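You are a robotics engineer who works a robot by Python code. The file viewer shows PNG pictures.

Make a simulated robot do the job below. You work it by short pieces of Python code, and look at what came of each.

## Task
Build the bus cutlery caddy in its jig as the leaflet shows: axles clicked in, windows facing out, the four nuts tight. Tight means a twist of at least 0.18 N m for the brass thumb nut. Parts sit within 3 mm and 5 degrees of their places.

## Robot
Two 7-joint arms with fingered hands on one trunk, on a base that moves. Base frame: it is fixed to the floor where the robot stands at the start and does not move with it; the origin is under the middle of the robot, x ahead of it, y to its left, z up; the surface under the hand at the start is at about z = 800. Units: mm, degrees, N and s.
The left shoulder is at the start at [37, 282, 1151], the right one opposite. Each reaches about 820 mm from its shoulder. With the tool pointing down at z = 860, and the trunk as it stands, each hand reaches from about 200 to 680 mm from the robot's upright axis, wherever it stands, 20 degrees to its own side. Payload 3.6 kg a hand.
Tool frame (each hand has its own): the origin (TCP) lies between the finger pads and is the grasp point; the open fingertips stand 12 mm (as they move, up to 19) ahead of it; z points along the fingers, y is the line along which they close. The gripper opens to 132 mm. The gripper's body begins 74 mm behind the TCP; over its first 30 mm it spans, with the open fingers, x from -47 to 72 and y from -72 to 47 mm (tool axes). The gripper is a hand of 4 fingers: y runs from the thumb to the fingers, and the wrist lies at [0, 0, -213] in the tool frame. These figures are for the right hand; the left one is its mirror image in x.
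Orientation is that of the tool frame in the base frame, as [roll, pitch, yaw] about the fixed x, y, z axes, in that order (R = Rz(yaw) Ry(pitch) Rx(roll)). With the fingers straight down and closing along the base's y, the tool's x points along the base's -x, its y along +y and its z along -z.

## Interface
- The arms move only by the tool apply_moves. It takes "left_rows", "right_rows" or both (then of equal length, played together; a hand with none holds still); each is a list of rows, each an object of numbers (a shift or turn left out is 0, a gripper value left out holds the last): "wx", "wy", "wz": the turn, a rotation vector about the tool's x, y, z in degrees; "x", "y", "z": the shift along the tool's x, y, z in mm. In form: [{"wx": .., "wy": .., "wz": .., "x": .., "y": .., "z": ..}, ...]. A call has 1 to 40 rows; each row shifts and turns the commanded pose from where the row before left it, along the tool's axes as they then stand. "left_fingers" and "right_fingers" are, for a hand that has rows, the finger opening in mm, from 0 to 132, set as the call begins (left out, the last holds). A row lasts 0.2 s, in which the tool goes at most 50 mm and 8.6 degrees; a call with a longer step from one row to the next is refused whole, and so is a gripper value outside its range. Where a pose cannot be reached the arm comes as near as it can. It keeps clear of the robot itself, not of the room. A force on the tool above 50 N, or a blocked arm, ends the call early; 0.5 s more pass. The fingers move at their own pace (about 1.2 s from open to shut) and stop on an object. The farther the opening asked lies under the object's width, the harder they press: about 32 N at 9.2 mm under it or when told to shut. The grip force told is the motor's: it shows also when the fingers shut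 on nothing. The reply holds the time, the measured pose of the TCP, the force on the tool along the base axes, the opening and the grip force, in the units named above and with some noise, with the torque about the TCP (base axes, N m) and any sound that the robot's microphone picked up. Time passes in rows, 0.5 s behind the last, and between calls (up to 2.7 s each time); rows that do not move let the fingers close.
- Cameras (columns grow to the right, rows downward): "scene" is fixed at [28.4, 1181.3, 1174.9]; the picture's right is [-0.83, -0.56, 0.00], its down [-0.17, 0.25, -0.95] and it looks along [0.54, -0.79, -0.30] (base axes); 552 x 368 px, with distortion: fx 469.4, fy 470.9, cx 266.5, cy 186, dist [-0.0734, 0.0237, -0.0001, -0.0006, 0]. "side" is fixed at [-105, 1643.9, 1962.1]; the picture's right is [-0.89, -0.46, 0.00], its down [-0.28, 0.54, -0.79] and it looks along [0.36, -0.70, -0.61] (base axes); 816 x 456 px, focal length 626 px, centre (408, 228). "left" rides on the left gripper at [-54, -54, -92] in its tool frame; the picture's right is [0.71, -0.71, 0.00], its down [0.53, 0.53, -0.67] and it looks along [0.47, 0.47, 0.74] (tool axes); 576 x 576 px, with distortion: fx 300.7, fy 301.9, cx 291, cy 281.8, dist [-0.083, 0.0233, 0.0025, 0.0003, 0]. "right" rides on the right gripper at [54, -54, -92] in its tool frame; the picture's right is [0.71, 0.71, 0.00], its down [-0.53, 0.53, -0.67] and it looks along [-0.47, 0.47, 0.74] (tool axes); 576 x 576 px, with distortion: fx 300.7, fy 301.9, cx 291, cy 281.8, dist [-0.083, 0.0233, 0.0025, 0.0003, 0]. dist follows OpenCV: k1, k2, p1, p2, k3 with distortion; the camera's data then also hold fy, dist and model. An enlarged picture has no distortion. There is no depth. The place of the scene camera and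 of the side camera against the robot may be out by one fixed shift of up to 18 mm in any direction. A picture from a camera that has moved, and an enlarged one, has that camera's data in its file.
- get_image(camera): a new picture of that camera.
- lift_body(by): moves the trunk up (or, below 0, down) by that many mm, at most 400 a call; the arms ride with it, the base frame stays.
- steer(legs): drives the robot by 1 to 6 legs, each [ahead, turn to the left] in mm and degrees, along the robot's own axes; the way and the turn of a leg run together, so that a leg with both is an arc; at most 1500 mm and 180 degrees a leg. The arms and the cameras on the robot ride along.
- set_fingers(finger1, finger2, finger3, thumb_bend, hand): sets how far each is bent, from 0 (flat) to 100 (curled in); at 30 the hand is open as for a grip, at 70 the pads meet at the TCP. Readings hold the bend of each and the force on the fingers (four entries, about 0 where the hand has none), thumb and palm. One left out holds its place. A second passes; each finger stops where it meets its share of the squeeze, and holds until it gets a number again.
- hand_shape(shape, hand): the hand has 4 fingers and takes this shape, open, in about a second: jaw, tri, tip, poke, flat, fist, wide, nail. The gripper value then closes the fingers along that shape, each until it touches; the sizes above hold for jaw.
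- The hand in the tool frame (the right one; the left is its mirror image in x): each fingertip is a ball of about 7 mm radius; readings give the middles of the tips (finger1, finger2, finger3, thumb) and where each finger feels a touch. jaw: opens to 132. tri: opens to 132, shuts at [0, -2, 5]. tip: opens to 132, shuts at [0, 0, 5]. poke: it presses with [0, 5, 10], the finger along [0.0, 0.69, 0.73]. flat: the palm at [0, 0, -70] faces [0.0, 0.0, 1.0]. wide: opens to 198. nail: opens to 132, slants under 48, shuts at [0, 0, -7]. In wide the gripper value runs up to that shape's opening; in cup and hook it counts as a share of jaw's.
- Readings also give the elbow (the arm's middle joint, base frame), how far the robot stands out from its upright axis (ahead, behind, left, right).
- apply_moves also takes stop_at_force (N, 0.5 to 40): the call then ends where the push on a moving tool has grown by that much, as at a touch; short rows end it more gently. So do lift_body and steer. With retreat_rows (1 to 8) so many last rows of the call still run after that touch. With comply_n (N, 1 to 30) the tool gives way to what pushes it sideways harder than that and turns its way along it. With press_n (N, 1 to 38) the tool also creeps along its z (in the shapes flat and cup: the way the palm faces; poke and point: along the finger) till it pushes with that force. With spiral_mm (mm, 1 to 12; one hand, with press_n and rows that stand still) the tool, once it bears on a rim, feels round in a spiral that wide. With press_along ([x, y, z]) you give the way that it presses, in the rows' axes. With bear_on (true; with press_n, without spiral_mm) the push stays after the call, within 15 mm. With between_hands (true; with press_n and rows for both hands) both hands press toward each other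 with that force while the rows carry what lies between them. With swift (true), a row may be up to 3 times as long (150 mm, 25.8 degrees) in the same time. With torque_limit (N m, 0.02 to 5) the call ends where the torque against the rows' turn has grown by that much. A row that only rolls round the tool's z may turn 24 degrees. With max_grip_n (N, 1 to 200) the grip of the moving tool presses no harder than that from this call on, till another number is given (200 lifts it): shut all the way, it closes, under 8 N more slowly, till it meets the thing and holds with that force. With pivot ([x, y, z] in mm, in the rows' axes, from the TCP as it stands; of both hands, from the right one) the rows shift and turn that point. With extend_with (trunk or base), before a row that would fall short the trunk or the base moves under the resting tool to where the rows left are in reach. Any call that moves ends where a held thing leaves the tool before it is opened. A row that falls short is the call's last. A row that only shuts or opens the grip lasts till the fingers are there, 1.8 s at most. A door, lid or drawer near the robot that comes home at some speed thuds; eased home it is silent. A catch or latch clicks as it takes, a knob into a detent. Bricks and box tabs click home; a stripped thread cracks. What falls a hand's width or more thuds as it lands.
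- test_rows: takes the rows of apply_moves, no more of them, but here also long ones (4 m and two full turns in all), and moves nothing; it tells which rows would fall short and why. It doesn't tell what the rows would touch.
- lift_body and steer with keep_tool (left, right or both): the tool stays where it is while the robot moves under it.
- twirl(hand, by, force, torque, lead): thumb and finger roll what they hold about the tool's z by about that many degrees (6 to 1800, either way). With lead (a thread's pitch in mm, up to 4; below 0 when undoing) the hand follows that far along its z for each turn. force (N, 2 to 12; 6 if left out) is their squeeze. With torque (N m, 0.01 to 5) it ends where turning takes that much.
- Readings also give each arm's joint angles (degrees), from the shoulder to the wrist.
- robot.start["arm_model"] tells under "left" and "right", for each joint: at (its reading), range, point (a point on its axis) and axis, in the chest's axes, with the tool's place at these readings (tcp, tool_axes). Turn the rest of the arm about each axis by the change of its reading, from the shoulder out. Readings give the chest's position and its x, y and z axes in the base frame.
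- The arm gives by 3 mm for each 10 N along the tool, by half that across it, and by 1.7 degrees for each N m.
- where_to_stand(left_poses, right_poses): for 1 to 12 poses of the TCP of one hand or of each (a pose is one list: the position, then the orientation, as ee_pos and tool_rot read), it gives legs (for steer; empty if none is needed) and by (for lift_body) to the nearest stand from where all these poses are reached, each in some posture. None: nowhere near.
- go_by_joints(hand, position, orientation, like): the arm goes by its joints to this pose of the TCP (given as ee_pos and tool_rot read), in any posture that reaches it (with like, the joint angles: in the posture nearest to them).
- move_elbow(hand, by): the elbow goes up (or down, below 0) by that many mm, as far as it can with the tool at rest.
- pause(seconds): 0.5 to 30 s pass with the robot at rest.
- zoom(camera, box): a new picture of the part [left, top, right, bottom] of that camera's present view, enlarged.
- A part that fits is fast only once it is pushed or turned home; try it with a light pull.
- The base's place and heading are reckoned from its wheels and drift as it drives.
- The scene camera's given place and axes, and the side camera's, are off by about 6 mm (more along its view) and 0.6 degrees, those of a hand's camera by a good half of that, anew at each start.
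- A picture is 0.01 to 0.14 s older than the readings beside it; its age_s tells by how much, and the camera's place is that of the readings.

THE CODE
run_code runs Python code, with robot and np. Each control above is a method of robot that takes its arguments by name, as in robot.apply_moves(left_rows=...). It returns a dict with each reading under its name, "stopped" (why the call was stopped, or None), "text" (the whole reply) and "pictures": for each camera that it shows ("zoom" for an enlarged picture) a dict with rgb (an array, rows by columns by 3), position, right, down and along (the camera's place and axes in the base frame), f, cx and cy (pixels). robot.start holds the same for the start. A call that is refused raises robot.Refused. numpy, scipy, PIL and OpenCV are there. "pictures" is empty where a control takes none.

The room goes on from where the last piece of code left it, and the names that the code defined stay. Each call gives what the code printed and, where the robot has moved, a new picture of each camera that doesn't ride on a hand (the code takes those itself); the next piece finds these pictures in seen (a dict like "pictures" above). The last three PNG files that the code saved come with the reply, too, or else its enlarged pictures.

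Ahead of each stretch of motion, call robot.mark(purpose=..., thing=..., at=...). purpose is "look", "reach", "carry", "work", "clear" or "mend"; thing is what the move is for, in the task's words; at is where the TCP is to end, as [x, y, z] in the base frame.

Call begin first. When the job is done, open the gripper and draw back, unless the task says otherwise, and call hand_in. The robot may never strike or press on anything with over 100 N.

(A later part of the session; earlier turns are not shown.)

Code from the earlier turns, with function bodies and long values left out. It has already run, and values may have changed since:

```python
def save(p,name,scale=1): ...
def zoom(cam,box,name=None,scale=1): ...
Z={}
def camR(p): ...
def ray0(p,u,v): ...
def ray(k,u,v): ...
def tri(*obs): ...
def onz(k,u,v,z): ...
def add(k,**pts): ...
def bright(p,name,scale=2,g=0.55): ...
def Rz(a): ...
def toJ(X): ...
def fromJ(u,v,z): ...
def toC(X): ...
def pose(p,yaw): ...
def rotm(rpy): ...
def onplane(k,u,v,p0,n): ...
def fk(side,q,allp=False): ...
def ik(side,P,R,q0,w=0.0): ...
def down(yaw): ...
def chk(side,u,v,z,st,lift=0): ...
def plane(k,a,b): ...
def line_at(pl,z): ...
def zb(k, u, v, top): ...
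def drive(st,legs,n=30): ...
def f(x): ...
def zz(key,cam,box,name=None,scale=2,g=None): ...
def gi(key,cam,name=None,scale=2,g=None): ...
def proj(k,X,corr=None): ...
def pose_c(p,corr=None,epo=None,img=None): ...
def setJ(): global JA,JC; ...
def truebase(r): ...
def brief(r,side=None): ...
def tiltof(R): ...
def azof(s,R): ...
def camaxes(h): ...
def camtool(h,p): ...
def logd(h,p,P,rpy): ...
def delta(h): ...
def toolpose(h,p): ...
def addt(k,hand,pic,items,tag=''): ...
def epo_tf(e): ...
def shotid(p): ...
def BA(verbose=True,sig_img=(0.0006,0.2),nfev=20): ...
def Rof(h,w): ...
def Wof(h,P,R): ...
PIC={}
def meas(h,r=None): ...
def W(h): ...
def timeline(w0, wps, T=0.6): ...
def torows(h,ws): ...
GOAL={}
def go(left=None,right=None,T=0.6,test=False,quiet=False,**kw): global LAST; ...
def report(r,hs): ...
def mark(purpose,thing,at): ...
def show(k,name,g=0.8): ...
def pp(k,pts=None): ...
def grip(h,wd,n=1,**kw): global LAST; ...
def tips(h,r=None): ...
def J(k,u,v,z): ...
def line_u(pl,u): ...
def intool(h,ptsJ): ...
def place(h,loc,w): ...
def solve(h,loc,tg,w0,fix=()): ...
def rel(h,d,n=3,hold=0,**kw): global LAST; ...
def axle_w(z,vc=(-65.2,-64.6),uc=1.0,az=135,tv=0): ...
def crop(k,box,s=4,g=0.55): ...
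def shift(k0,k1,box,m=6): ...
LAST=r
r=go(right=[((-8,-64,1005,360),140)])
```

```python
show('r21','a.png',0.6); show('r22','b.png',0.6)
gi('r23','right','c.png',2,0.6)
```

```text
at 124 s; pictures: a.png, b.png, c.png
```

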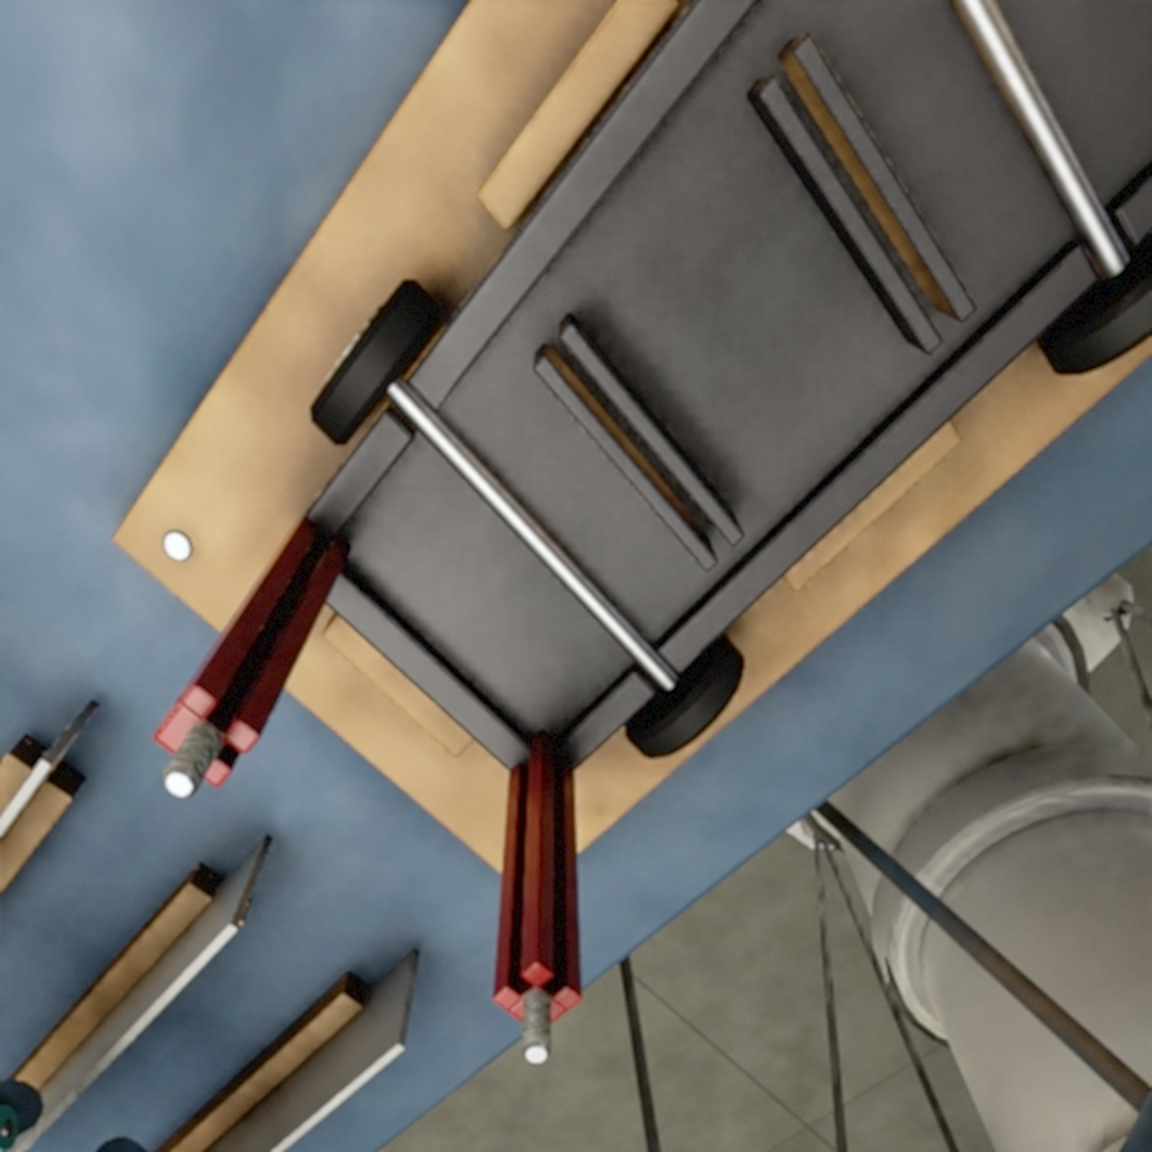

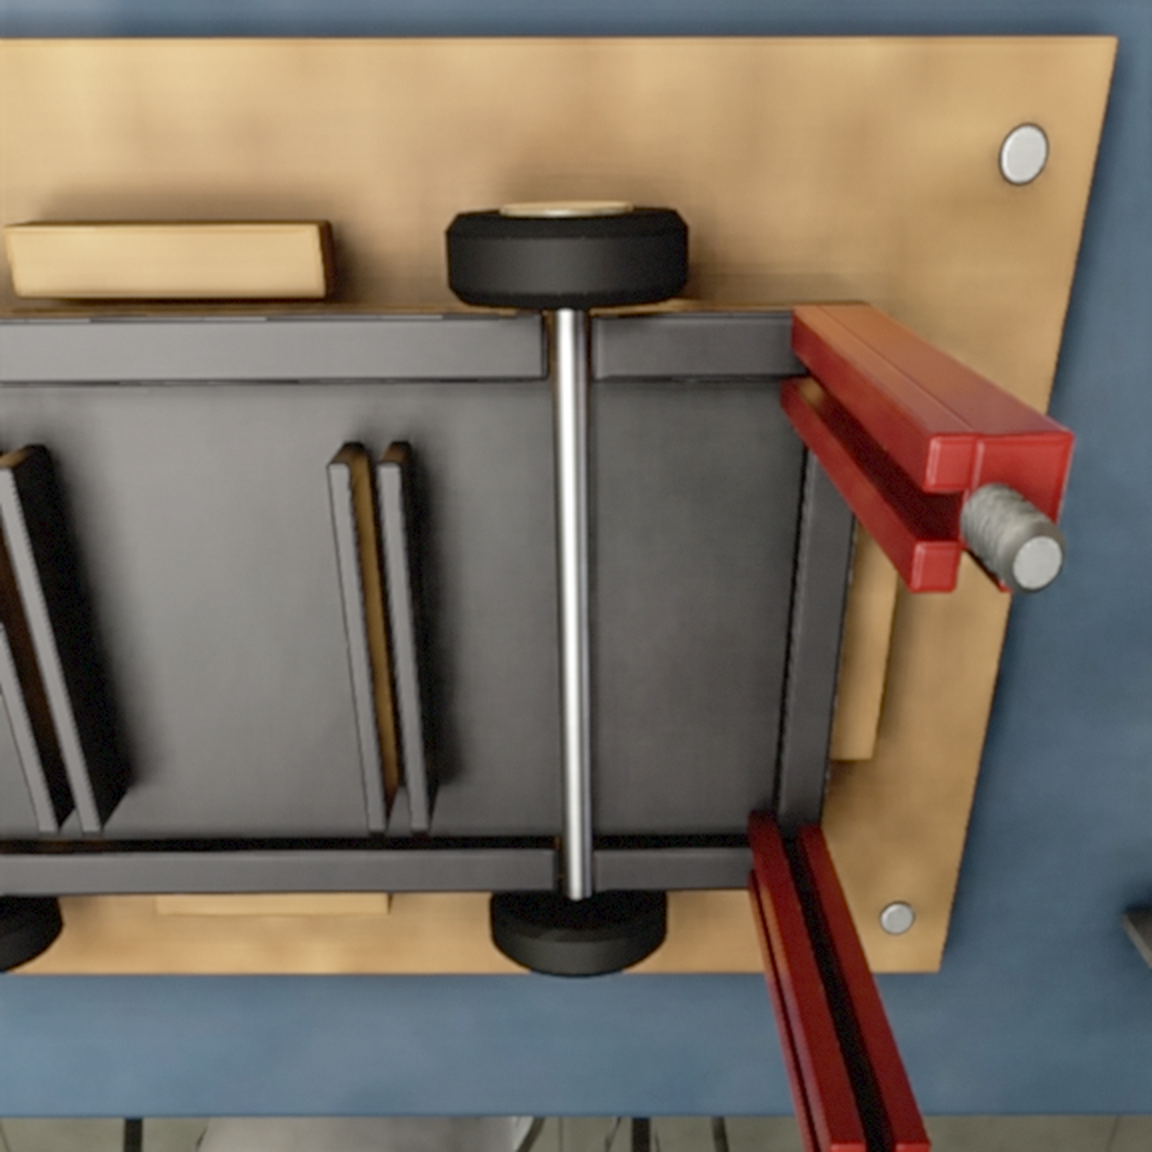

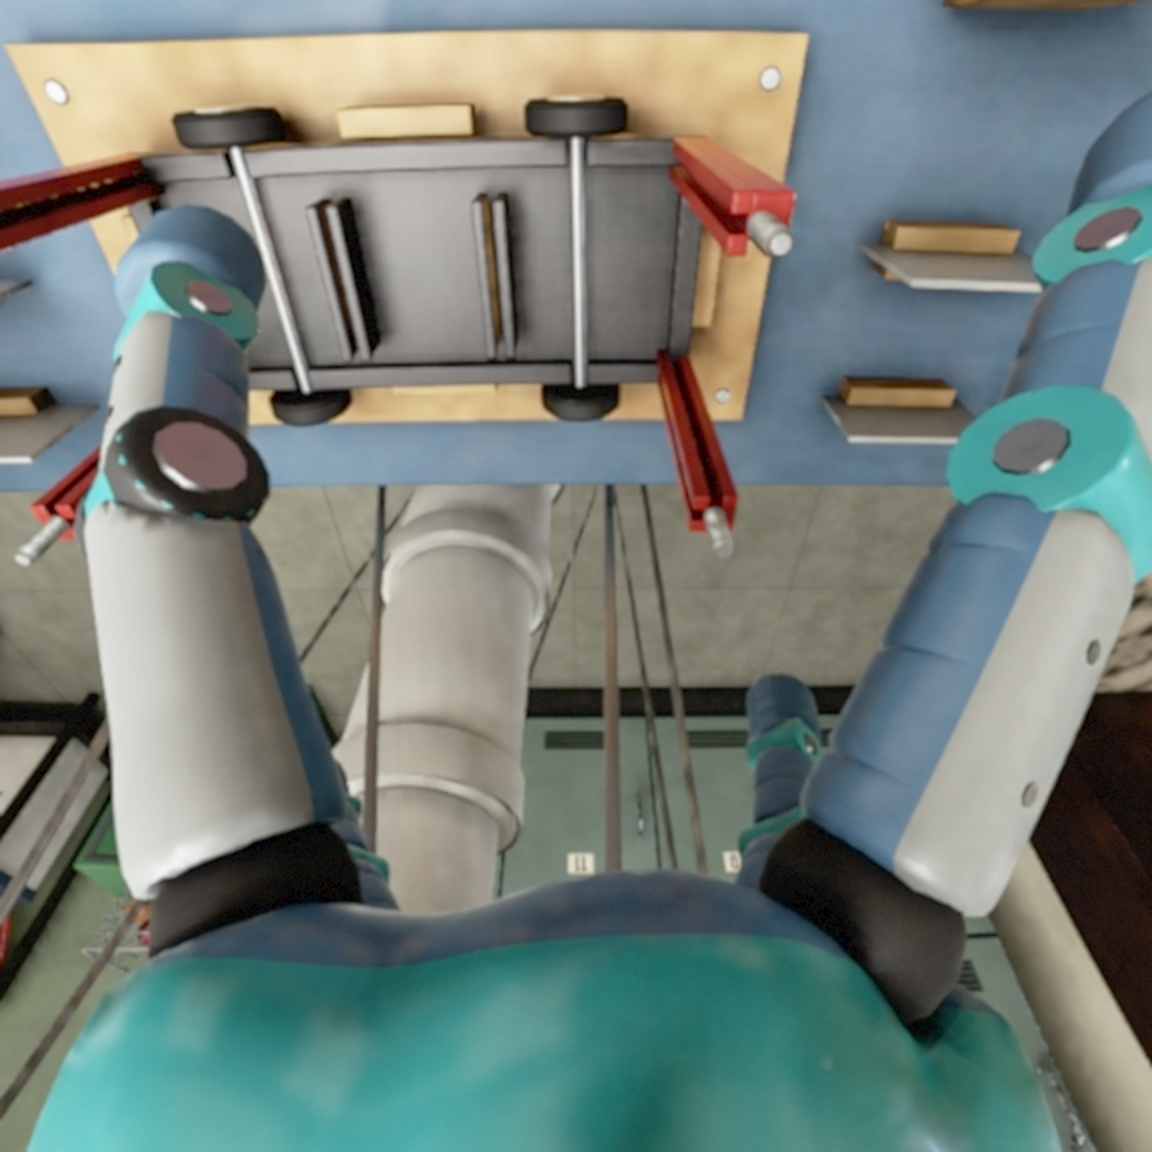

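```python
zz('r24','right',[240,30,336,126],'a.png',2,0.55)
zz('r25','right',[242,140,338,236],'b.png',2,0.55)
zz('r26','right',[70,30,166,126],'c.png',2,0.55)
```

```text
at 124 s; pictures: a.png, b.png, c.png
```

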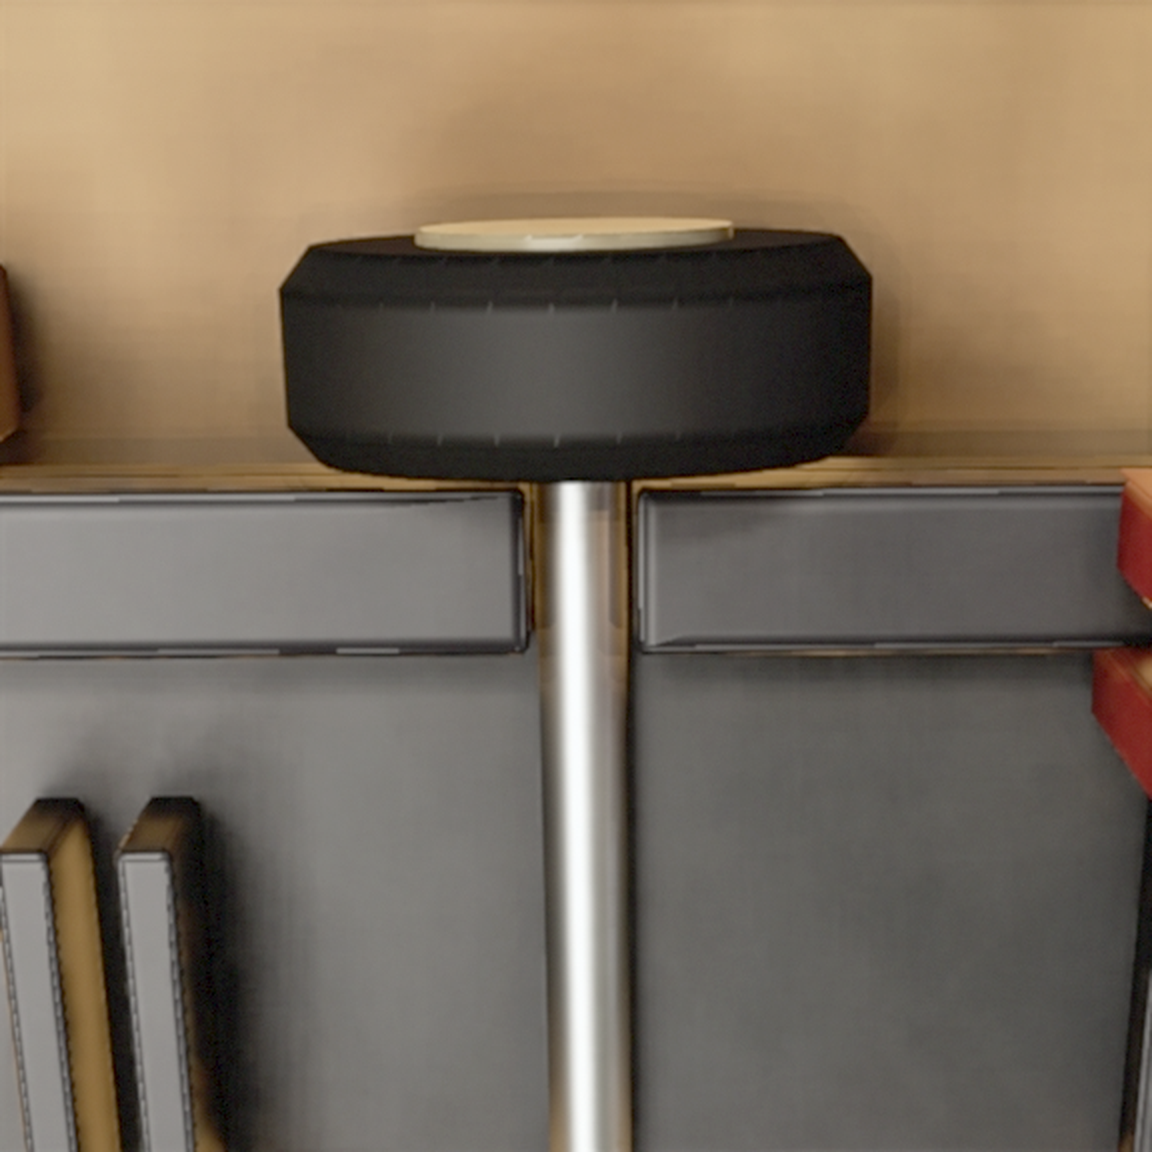

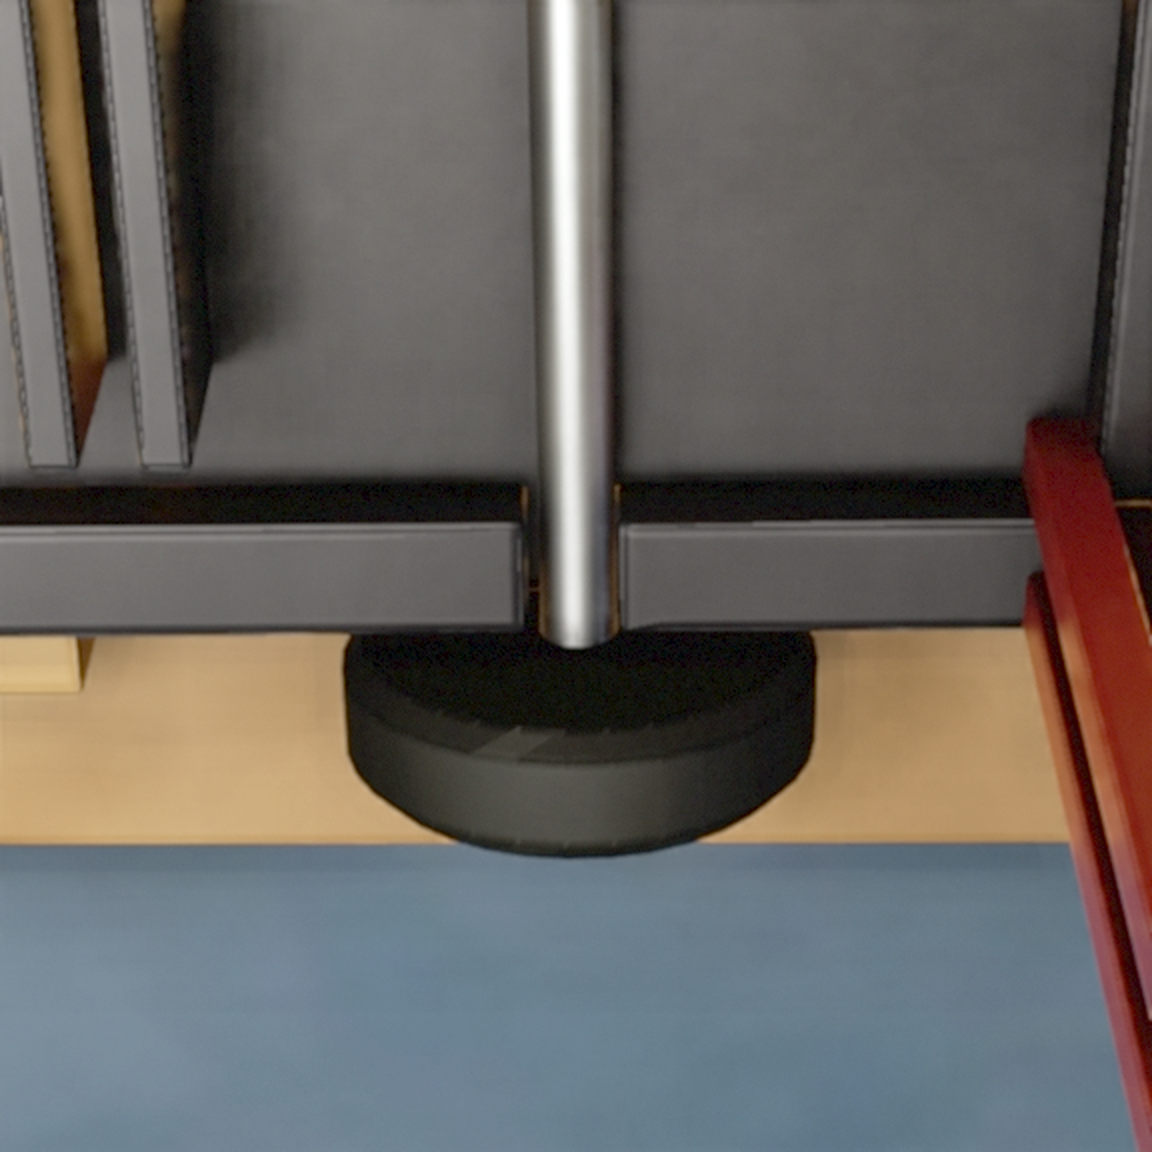

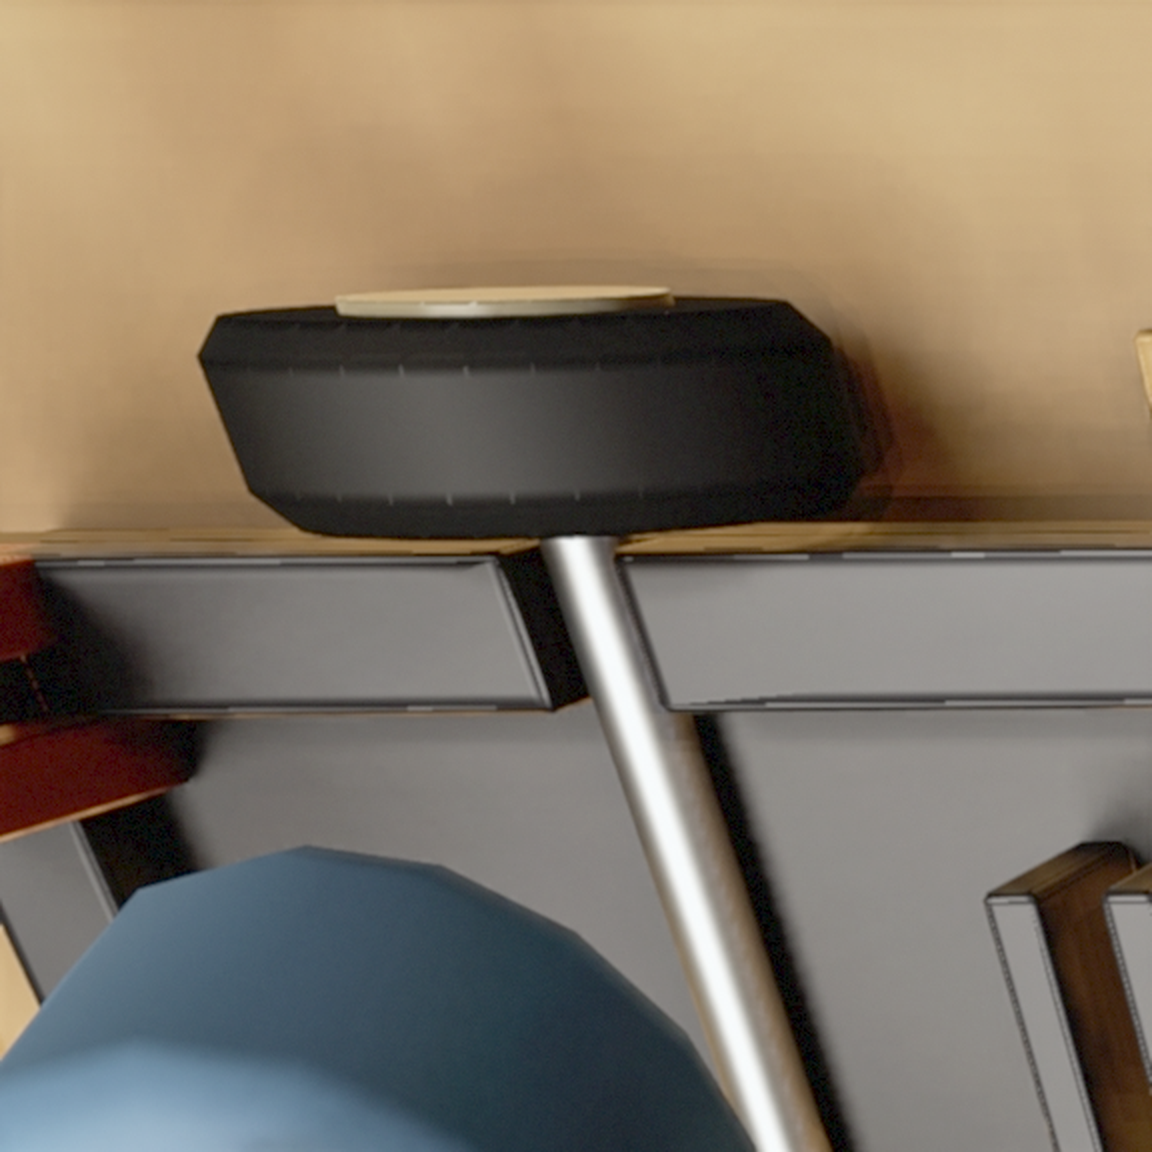

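```python
for k in ['r16','r17','r18','r19','r20','r21','R149','R150','R151','R152','R153','R154','R155','R157','R158']:
    p=Z[k]; o,R=pose_c(p); print(k,toJ(o).round(1),round(p['f']),p['scale'],[ (proj(k,fromJ(u,-63.6,832))/p['scale']).round() for u in(-41,41)])
show('r17','a.png',0.6); show('r18','b.png',0.6); show('r19','c.png',0.6)
```

```text
r16 [-56.7  -2.2 949.2] 638 2 [array([134., 179.]), array([406., 393.])]
r17 [ 54.7   5.5 964.6] 533 2 [array([856.,  56.]), array([ 727., -456.])]
r18 [ 53.1   5.4 940.4] 638 2 [array([1119.,  -30.]), array([1004., -846.])]
r19 [ 52.9   4.7 940.4] 638 2 [array([1115.,  -22.]), array([ 994., -823.])]
r20 [ 52.2   4.9 937.7] 638 2 [array([1137.,  -22.]), array([1028., -867.])]
r21 [  52.3    5.4 1128.3] 535 2 [array([544., 117.]), array([437., -87.])]
R149 [ 54.7   5.5 964.6] 301 2 [array([586.,  94.]), array([ 532., -198.])]
R150 [ 53.1   5.4 940.4] 301 2 [array([643., 102.]), array([ 664., -379.])]
R151 [ 53.1   5.4 940.4] 301 2 [array([643., 103.]), array([ 663., -378.])]
R152 [ 54.3   5.9 948.3] 301 2 [array([624., 100.]), array([ 611., -298.])]
R153 [ 52.9   4.7 940.4] 301 2 [array([641., 106.]), array([ 650., -352.])]
R154 [ 54.7   5.6 939.1] 301 2 [array([654., 110.]), array([ 679., -364.])]
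R155 [ 52.2   4.9 937.7] 301 2 [array([651., 106.]), array([ 687., -409.])]
R157 [  52.3    5.4 1128.3] 301 2 [array([436.,  57.]), array([377., -45.])]
R158 [  70.7  -66.5 1095. ] 301 2 [array([288., 183.]), array([287.,  79.])]
at 124 s; pictures: a.png, b.png, c.png
```

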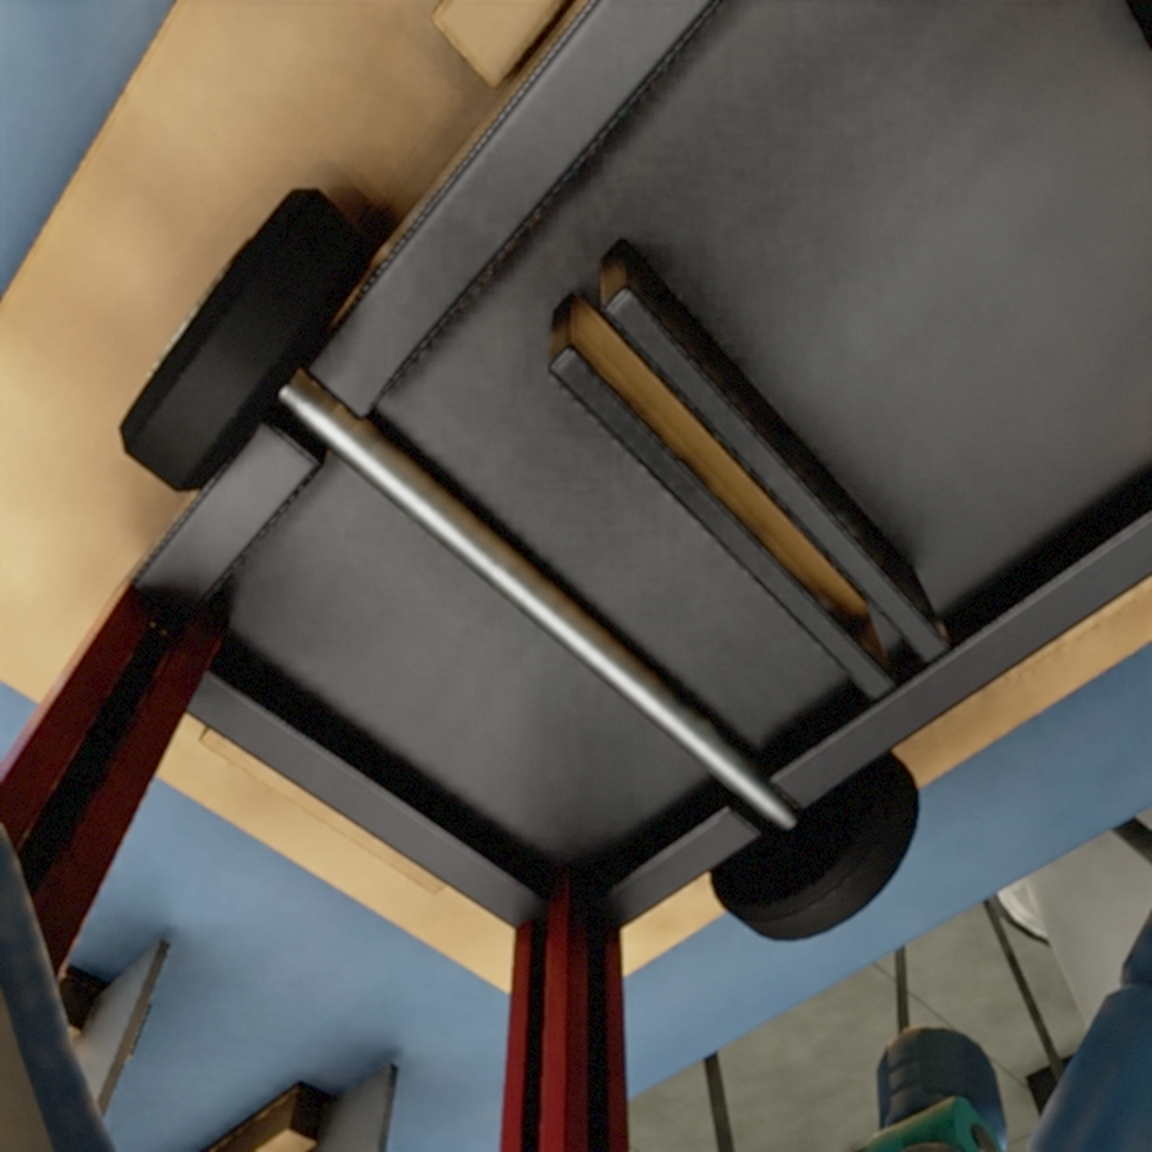

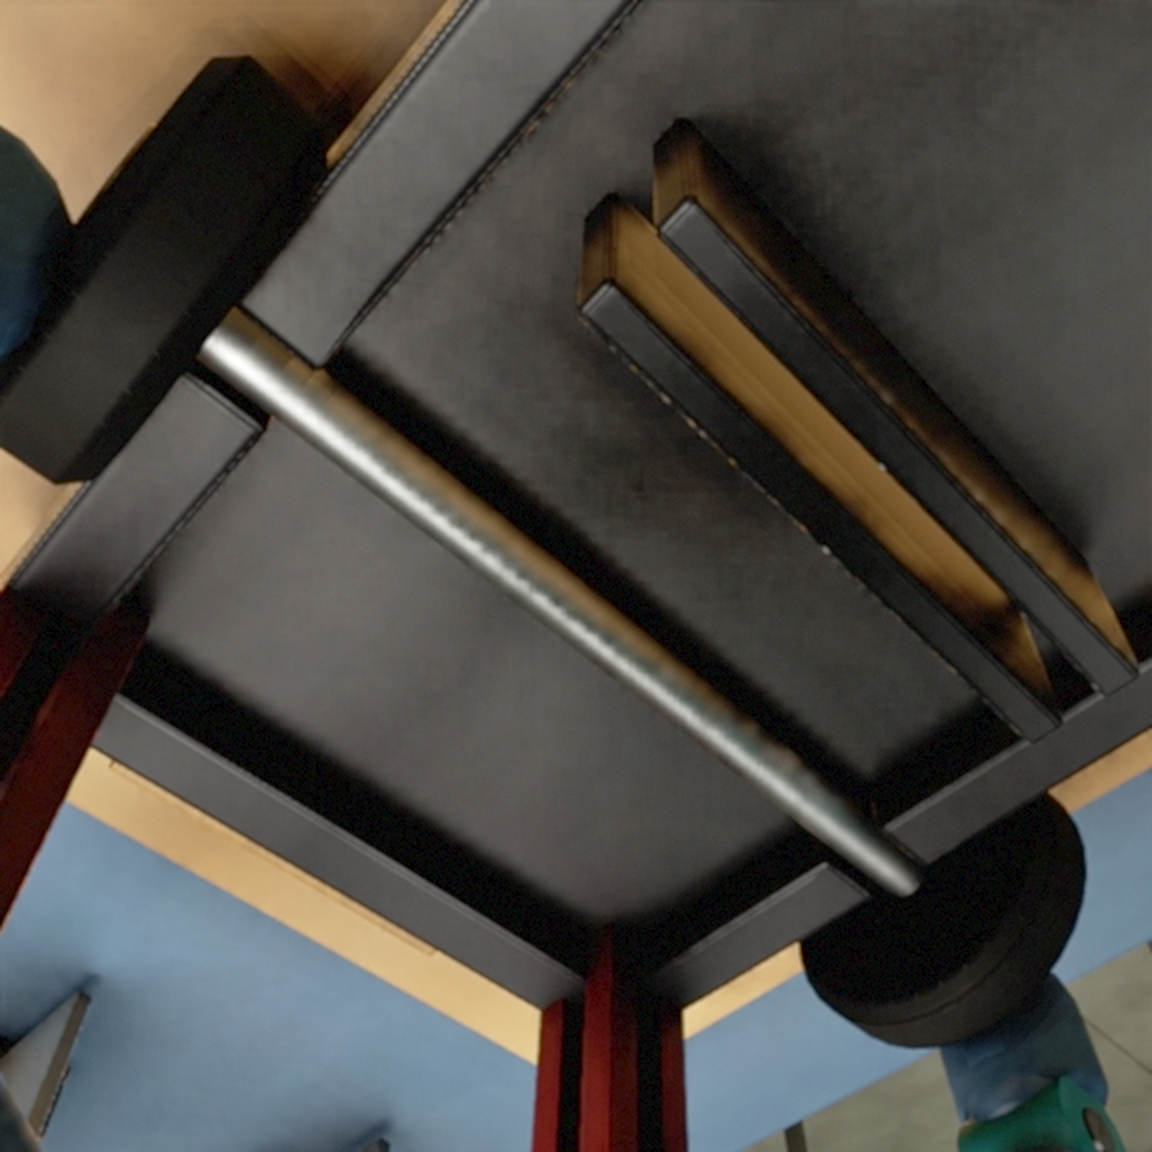

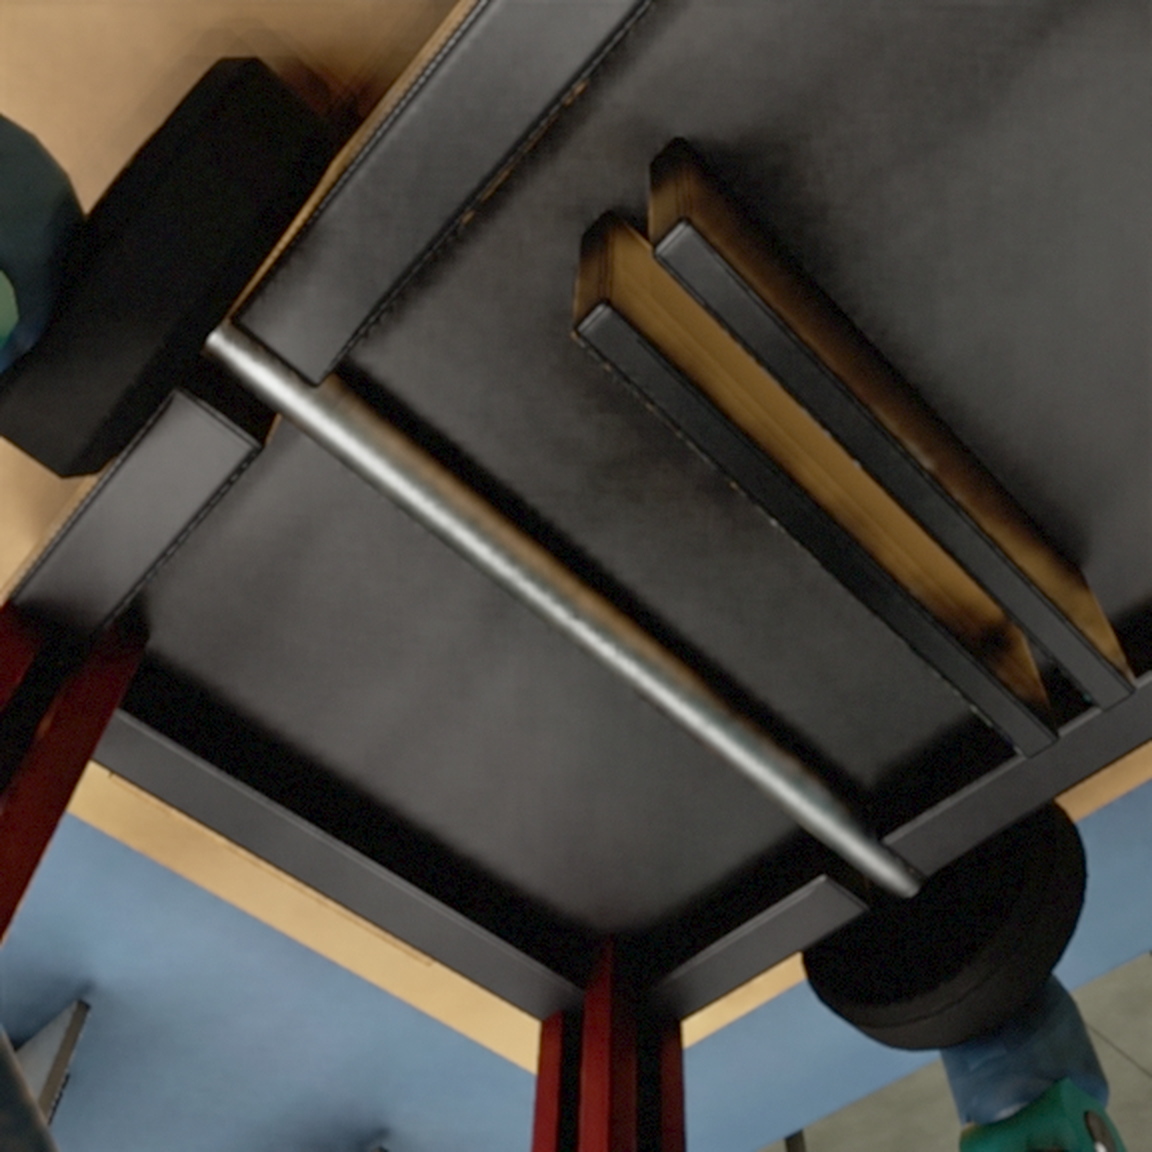

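```python
print('rail +u',J('r24',400,491,835.3),J('r24',400,655,835.3))
print('rail -u',J('r25',400,523,835.3),J('r25',400,632,835.3))
print('notch +u',J('r24',528,600,835.3),J('r24',638,600,835.3),'rod',J('r24',583.5,600,832))
print('notch -u',J('r25',524,600,835.3),J('r25',620,600,835.3),'rod',J('r25',579.5,600,832))
print('wheel +u tread',J('r24',575,308,850.4),J('r24',575,446,850.4),'cap',J('r24',575,226,832))
print('wheel -u tread',J('r25',578,762,850.4),J('r25',578,857,850.4))
print('wheel +u side pts',J('r24',280,291,832),J('r24',872,277,832),J('r24',288,427,832),J('r24',869,416,832))
print('wheel -u side pts',J('r25',344,660,832),J('r25',817,660,832))
print('first axle +u tread',J('r26',470,375,850.4),J('r26',510,500,850.4),'rail',J('r26',800,556,835.3),J('r26',800,710,835.3))
print({k:v for k,v in LAST.items() if k.startswith('right')})
go(right=[((0,-63.5,1004,400),150),((0,-63.5,960,405),80),((0,-63.5,875,405),80)],test=2)
```

```text
rail +u [ 47.45 -52.81 835.3 ] [ 38.56 -52.41 835.3 ]
rail -u [-39.77 -51.96 835.3 ] [-48.56 -51.63 835.3 ]
notch +u [ 41.58 -61.03 835.3 ] [ 41.56 -68.33 835.3 ] rod [ 41.2  -64.69 832.  ]
notch -u [-45.96 -61.36 835.3 ] [-45.98 -68.82 835.3 ] rod [-47.46 -65.66 832.  ]
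wheel +u tread [ 57.59 -64.42 850.4 ] [ 50.99 -64.36 850.4 ] cap [ 60.67 -64.31 832.  ]
wheel -u tread [-52.01 -65.55 850.4 ] [-59.93 -65.52 850.4 ]
wheel +u side pts [ 57.5  -45.45 832.  ] [ 58.12 -83.2  832.  ] [ 50.55 -45.48 832.  ] [ 51.04 -83.37 832.  ]
wheel -u side pts [-52.41 -46.9  832.  ] [-52.5  -84.55 832.  ]
first axle +u tread [ 57.2   58.17 850.4 ] [ 50.99  58.32 850.4 ] rail [ 46.69  47.69 835.3 ] [ 38.    50.83 835.3 ]
{'right_ee_pos': [442.9, 260.4, 1004.2], 'right_tool_rot': [-179.7, -0.3, -48.7], 'right_contact_force': [-0.1, 0.4, -0.9], 'right_moment': [0.0, 0.02, -0.01], 'right_grip_width': 109.9, 'right_grasp_force': 0.1, 'right_shape': 'fingers', 'right_bend': [1.0, 28.0, 1.0, 28.0], 'right_finger forces': [0.0, 0.1, 0.1, 0.0, 0.1, 0.1], 'right_fingertips': [[97.4, -0.1, -10.9], [0.7, 74.9, 3.8], [-97.6, 0.2, -11.1], [-0.1, -75.9, 4.5]], 'right_joint angles': [72.5, 46.3, -94.7, 135.8, 64.3, -75.7, -105.3], 'right_elbow': [537.5, 2.0, 1304.5], "right joints allow a turn about the tool's z of": [300.0, -120.0]}
17 rows
every row is in reach
right fingertips at the last pose, as now bent (base frame): [[547.0, 254.0, 886.0], [444.0, 186.0, 872.0], [351.0, 267.0, 887.0], [454.0, 336.0, 871.0]]
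[[  -7.1  -63.8 1004.1  360.1   -0.5   -0. ]
 [  -6.9  -63.8 1004.1  361.4   -0.4   -0. ]
 [  -6.3  -63.8 1004.1  364.9   -0.4   -0. ]
 [  -5.2  -63.7 1004.1  370.8   -0.3   -0. ]
 [  -3.9  -63.7 1004.1  378.3   -0.2   -0. ]
 [  -2.5  -63.6 1004.   385.8   -0.2   -0. ]
 [  -1.3  -63.6 1002.6  392.9   -0.1   -0. ]
 [  -0.5  -63.5  996.8  398.2   -0.    -0. ]
 [  -0.1  -63.5  986.3  401.7   -0.    -0. ]
 [   0.   -63.5  971.9  403.5    0.     0. ]
 [   0.   -63.5  956.8  404.5    0.     0. ]
 [   0.   -63.5  941.7  405.     0.     0. ]
 [   0.   -63.5  926.5  405.     0.     0. ]
 [   0.   -63.5  911.4  405.     0.     0. ]
 [   0.   -63.5  896.5  405.     0.     0. ]
 [   0.   -63.5  884.7  405.     0.     0. ]
 [   0.   -63.5  877.6  405.     0.     0. ]
 [   0.   -63.5  875.   405.     0.     0. ]]
at 124 s; pictures: scene, side
```

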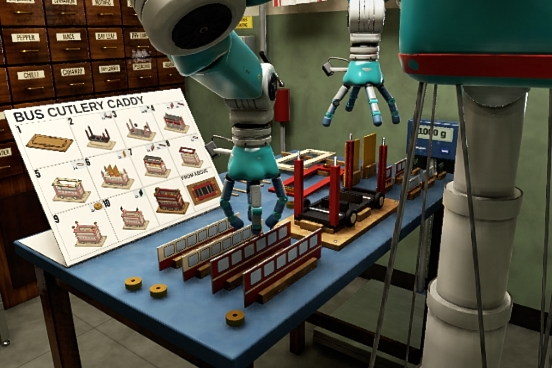

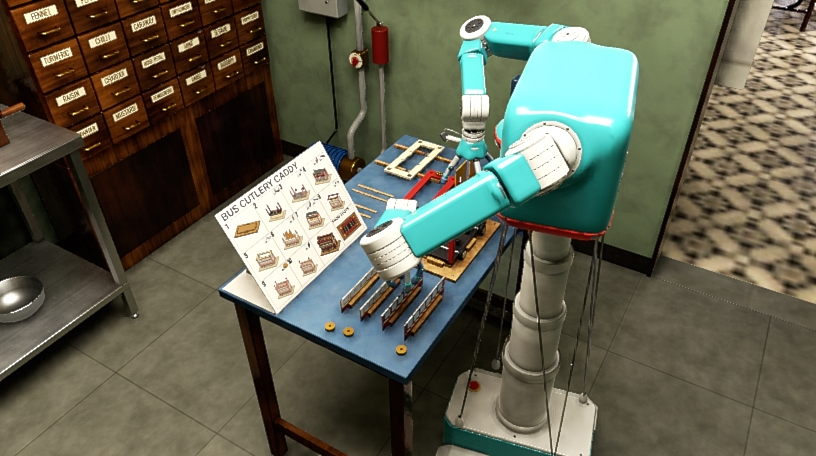

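```python
mark('mend','second axle',(-1,-65,850.5))
r=robot.set_fingers(finger1=27,finger3=27,finger2=0,thumb_bend=0,hand='right'); LAST=r; report(r,['right']); tips('right')
r=go(right=[((-1,-65,1004,400),150),((-1,-65,960,405),80),((-1,-65,872,405),80)],stop_at_force=None) if False else go(right=[((-1,-65,1004,400),150),((-1,-65,960,405),80),((-1,-65,872,405),80)])
tips('right')
show(PIC['right'],'a.png',0.6)
zz('h42','scene',[290,180,382,241],'b.png',2,0.6)
```

```text
t 124.8 stopped None
right W[  -7.23  -64.89 1004.41  359.84   -0.4     0.08] err[ 0.77 -0.89 -0.59 -0.16 -0.4   0.08] F[-0.47 -0.43 -0.1 ] M[-0.02 -0.03  0.01] w 110.3 g 0.0 q[  72   46  -95  136   64  -76 -105]
tips [[76.3, 0.2, 3.6], [-0.4, 98.5, -11.1], [-75.9, 0.2, 3.1], [-0.3, -97.8, -12.2]] forces [0.0, 0.1, 0.0, 0.1, 0.1, 0.1] bend [27.0, 1.0, 26.0, 5.0] {}
t 128.5 stopped None
right W[ -2.13 -63.38 872.62  45.21   0.33  -0.03] err[  -1.13    1.62    0.62 -359.79    0.33   -0.03] F[-0.51  0.17 -0.1 ] M[0.03 0.02 0.  ] w 110.3 g 0.1 q[  65   37 -110  117   51  -61 -152]
right joints allow a turn about the tool's z of: [360.0, -70.0]
tips [[76.3, 0.2, 3.6], [-0.4, 98.5, -11.1], [-75.9, 0.2, 3.1], [-0.3, -97.8, -12.2]] forces [0.0, 0.1, 0.1, 0.0, 0.0, 0.0] bend [27.0, 0.0, 27.0, 5.0] {}
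at 129 s; pictures: scene, side, a.png, b.png
```

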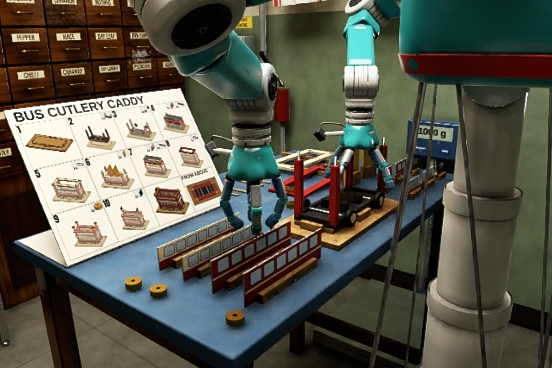

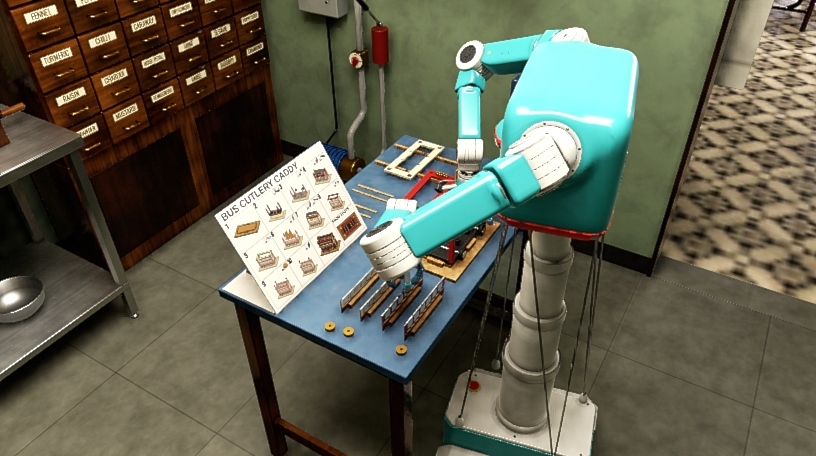

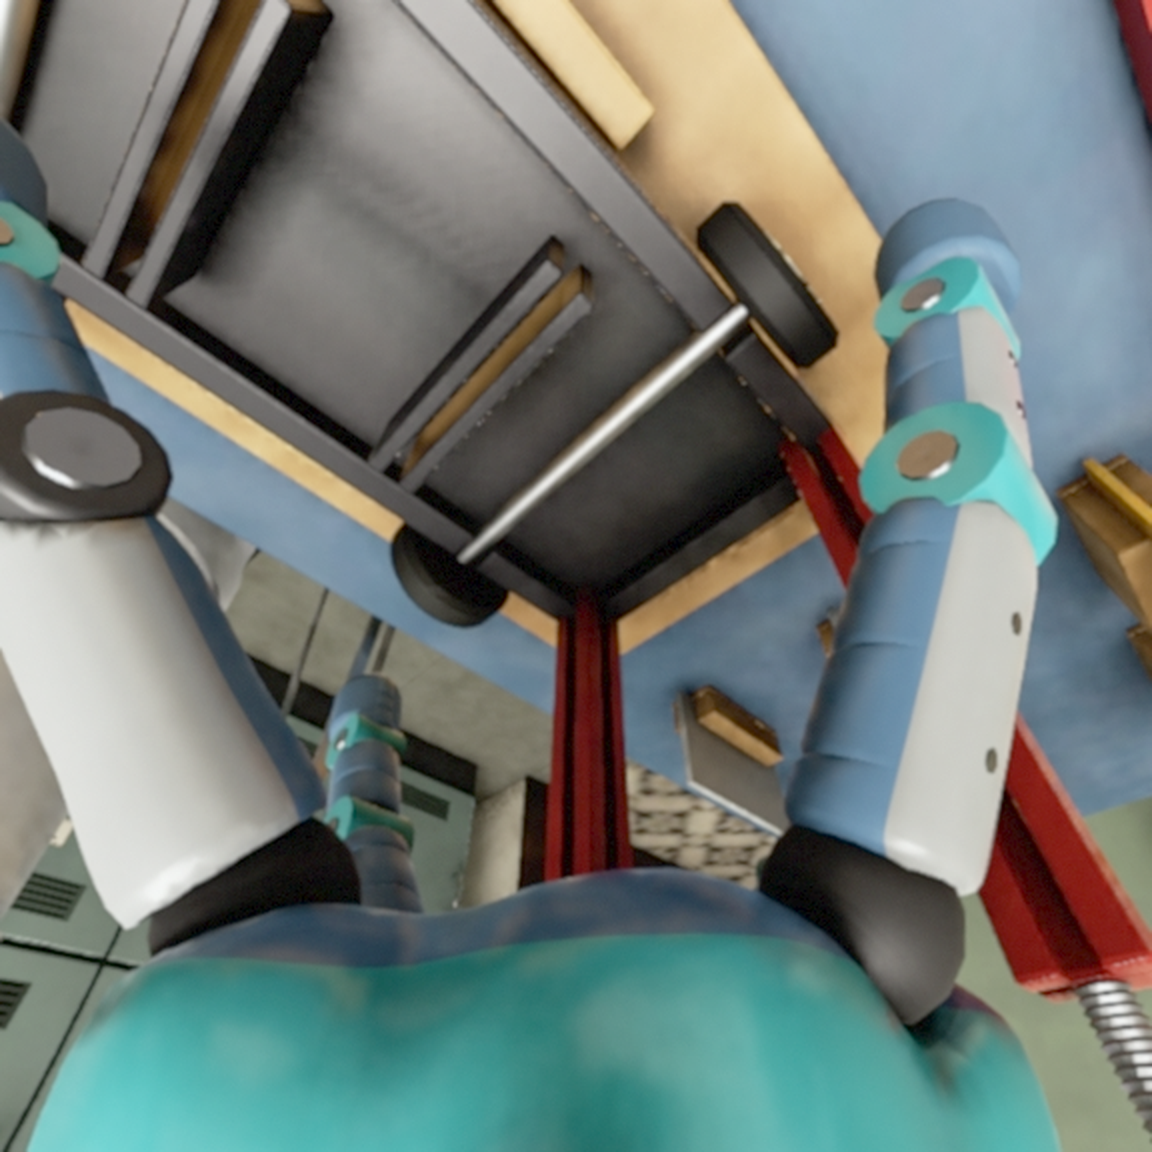

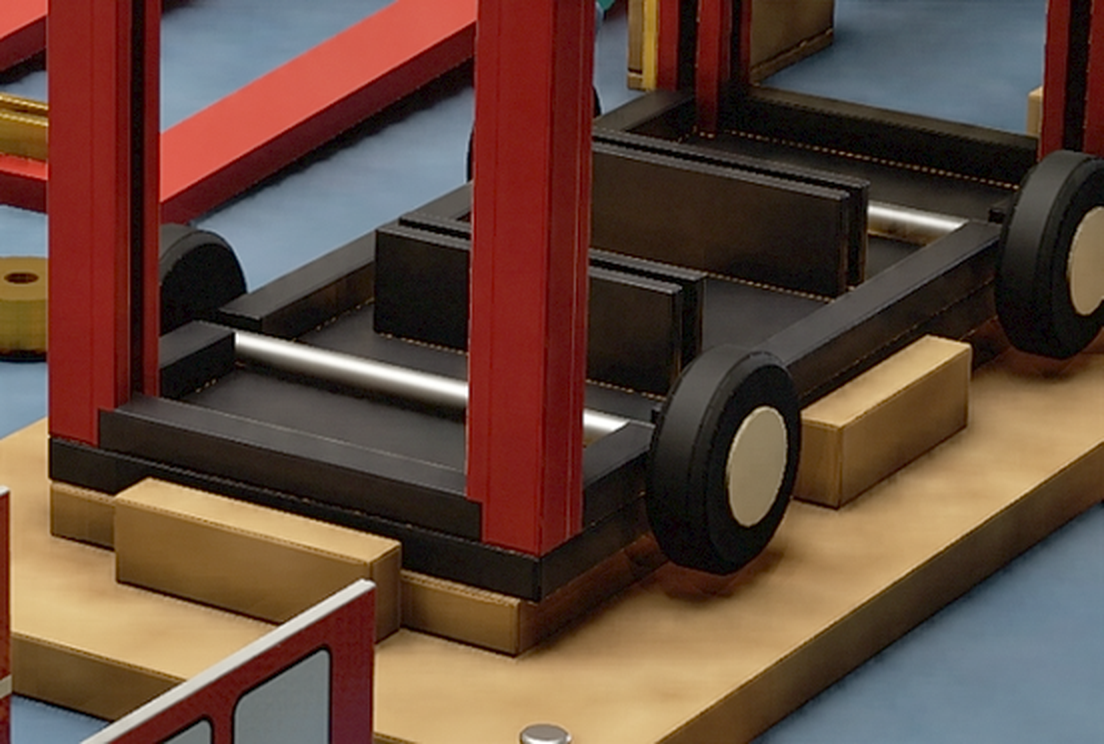

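```python
zz('r27','right',[180,80,440,340],'a.png',2,0.55)
```

```text
at 129 s; pictures: a.png
```

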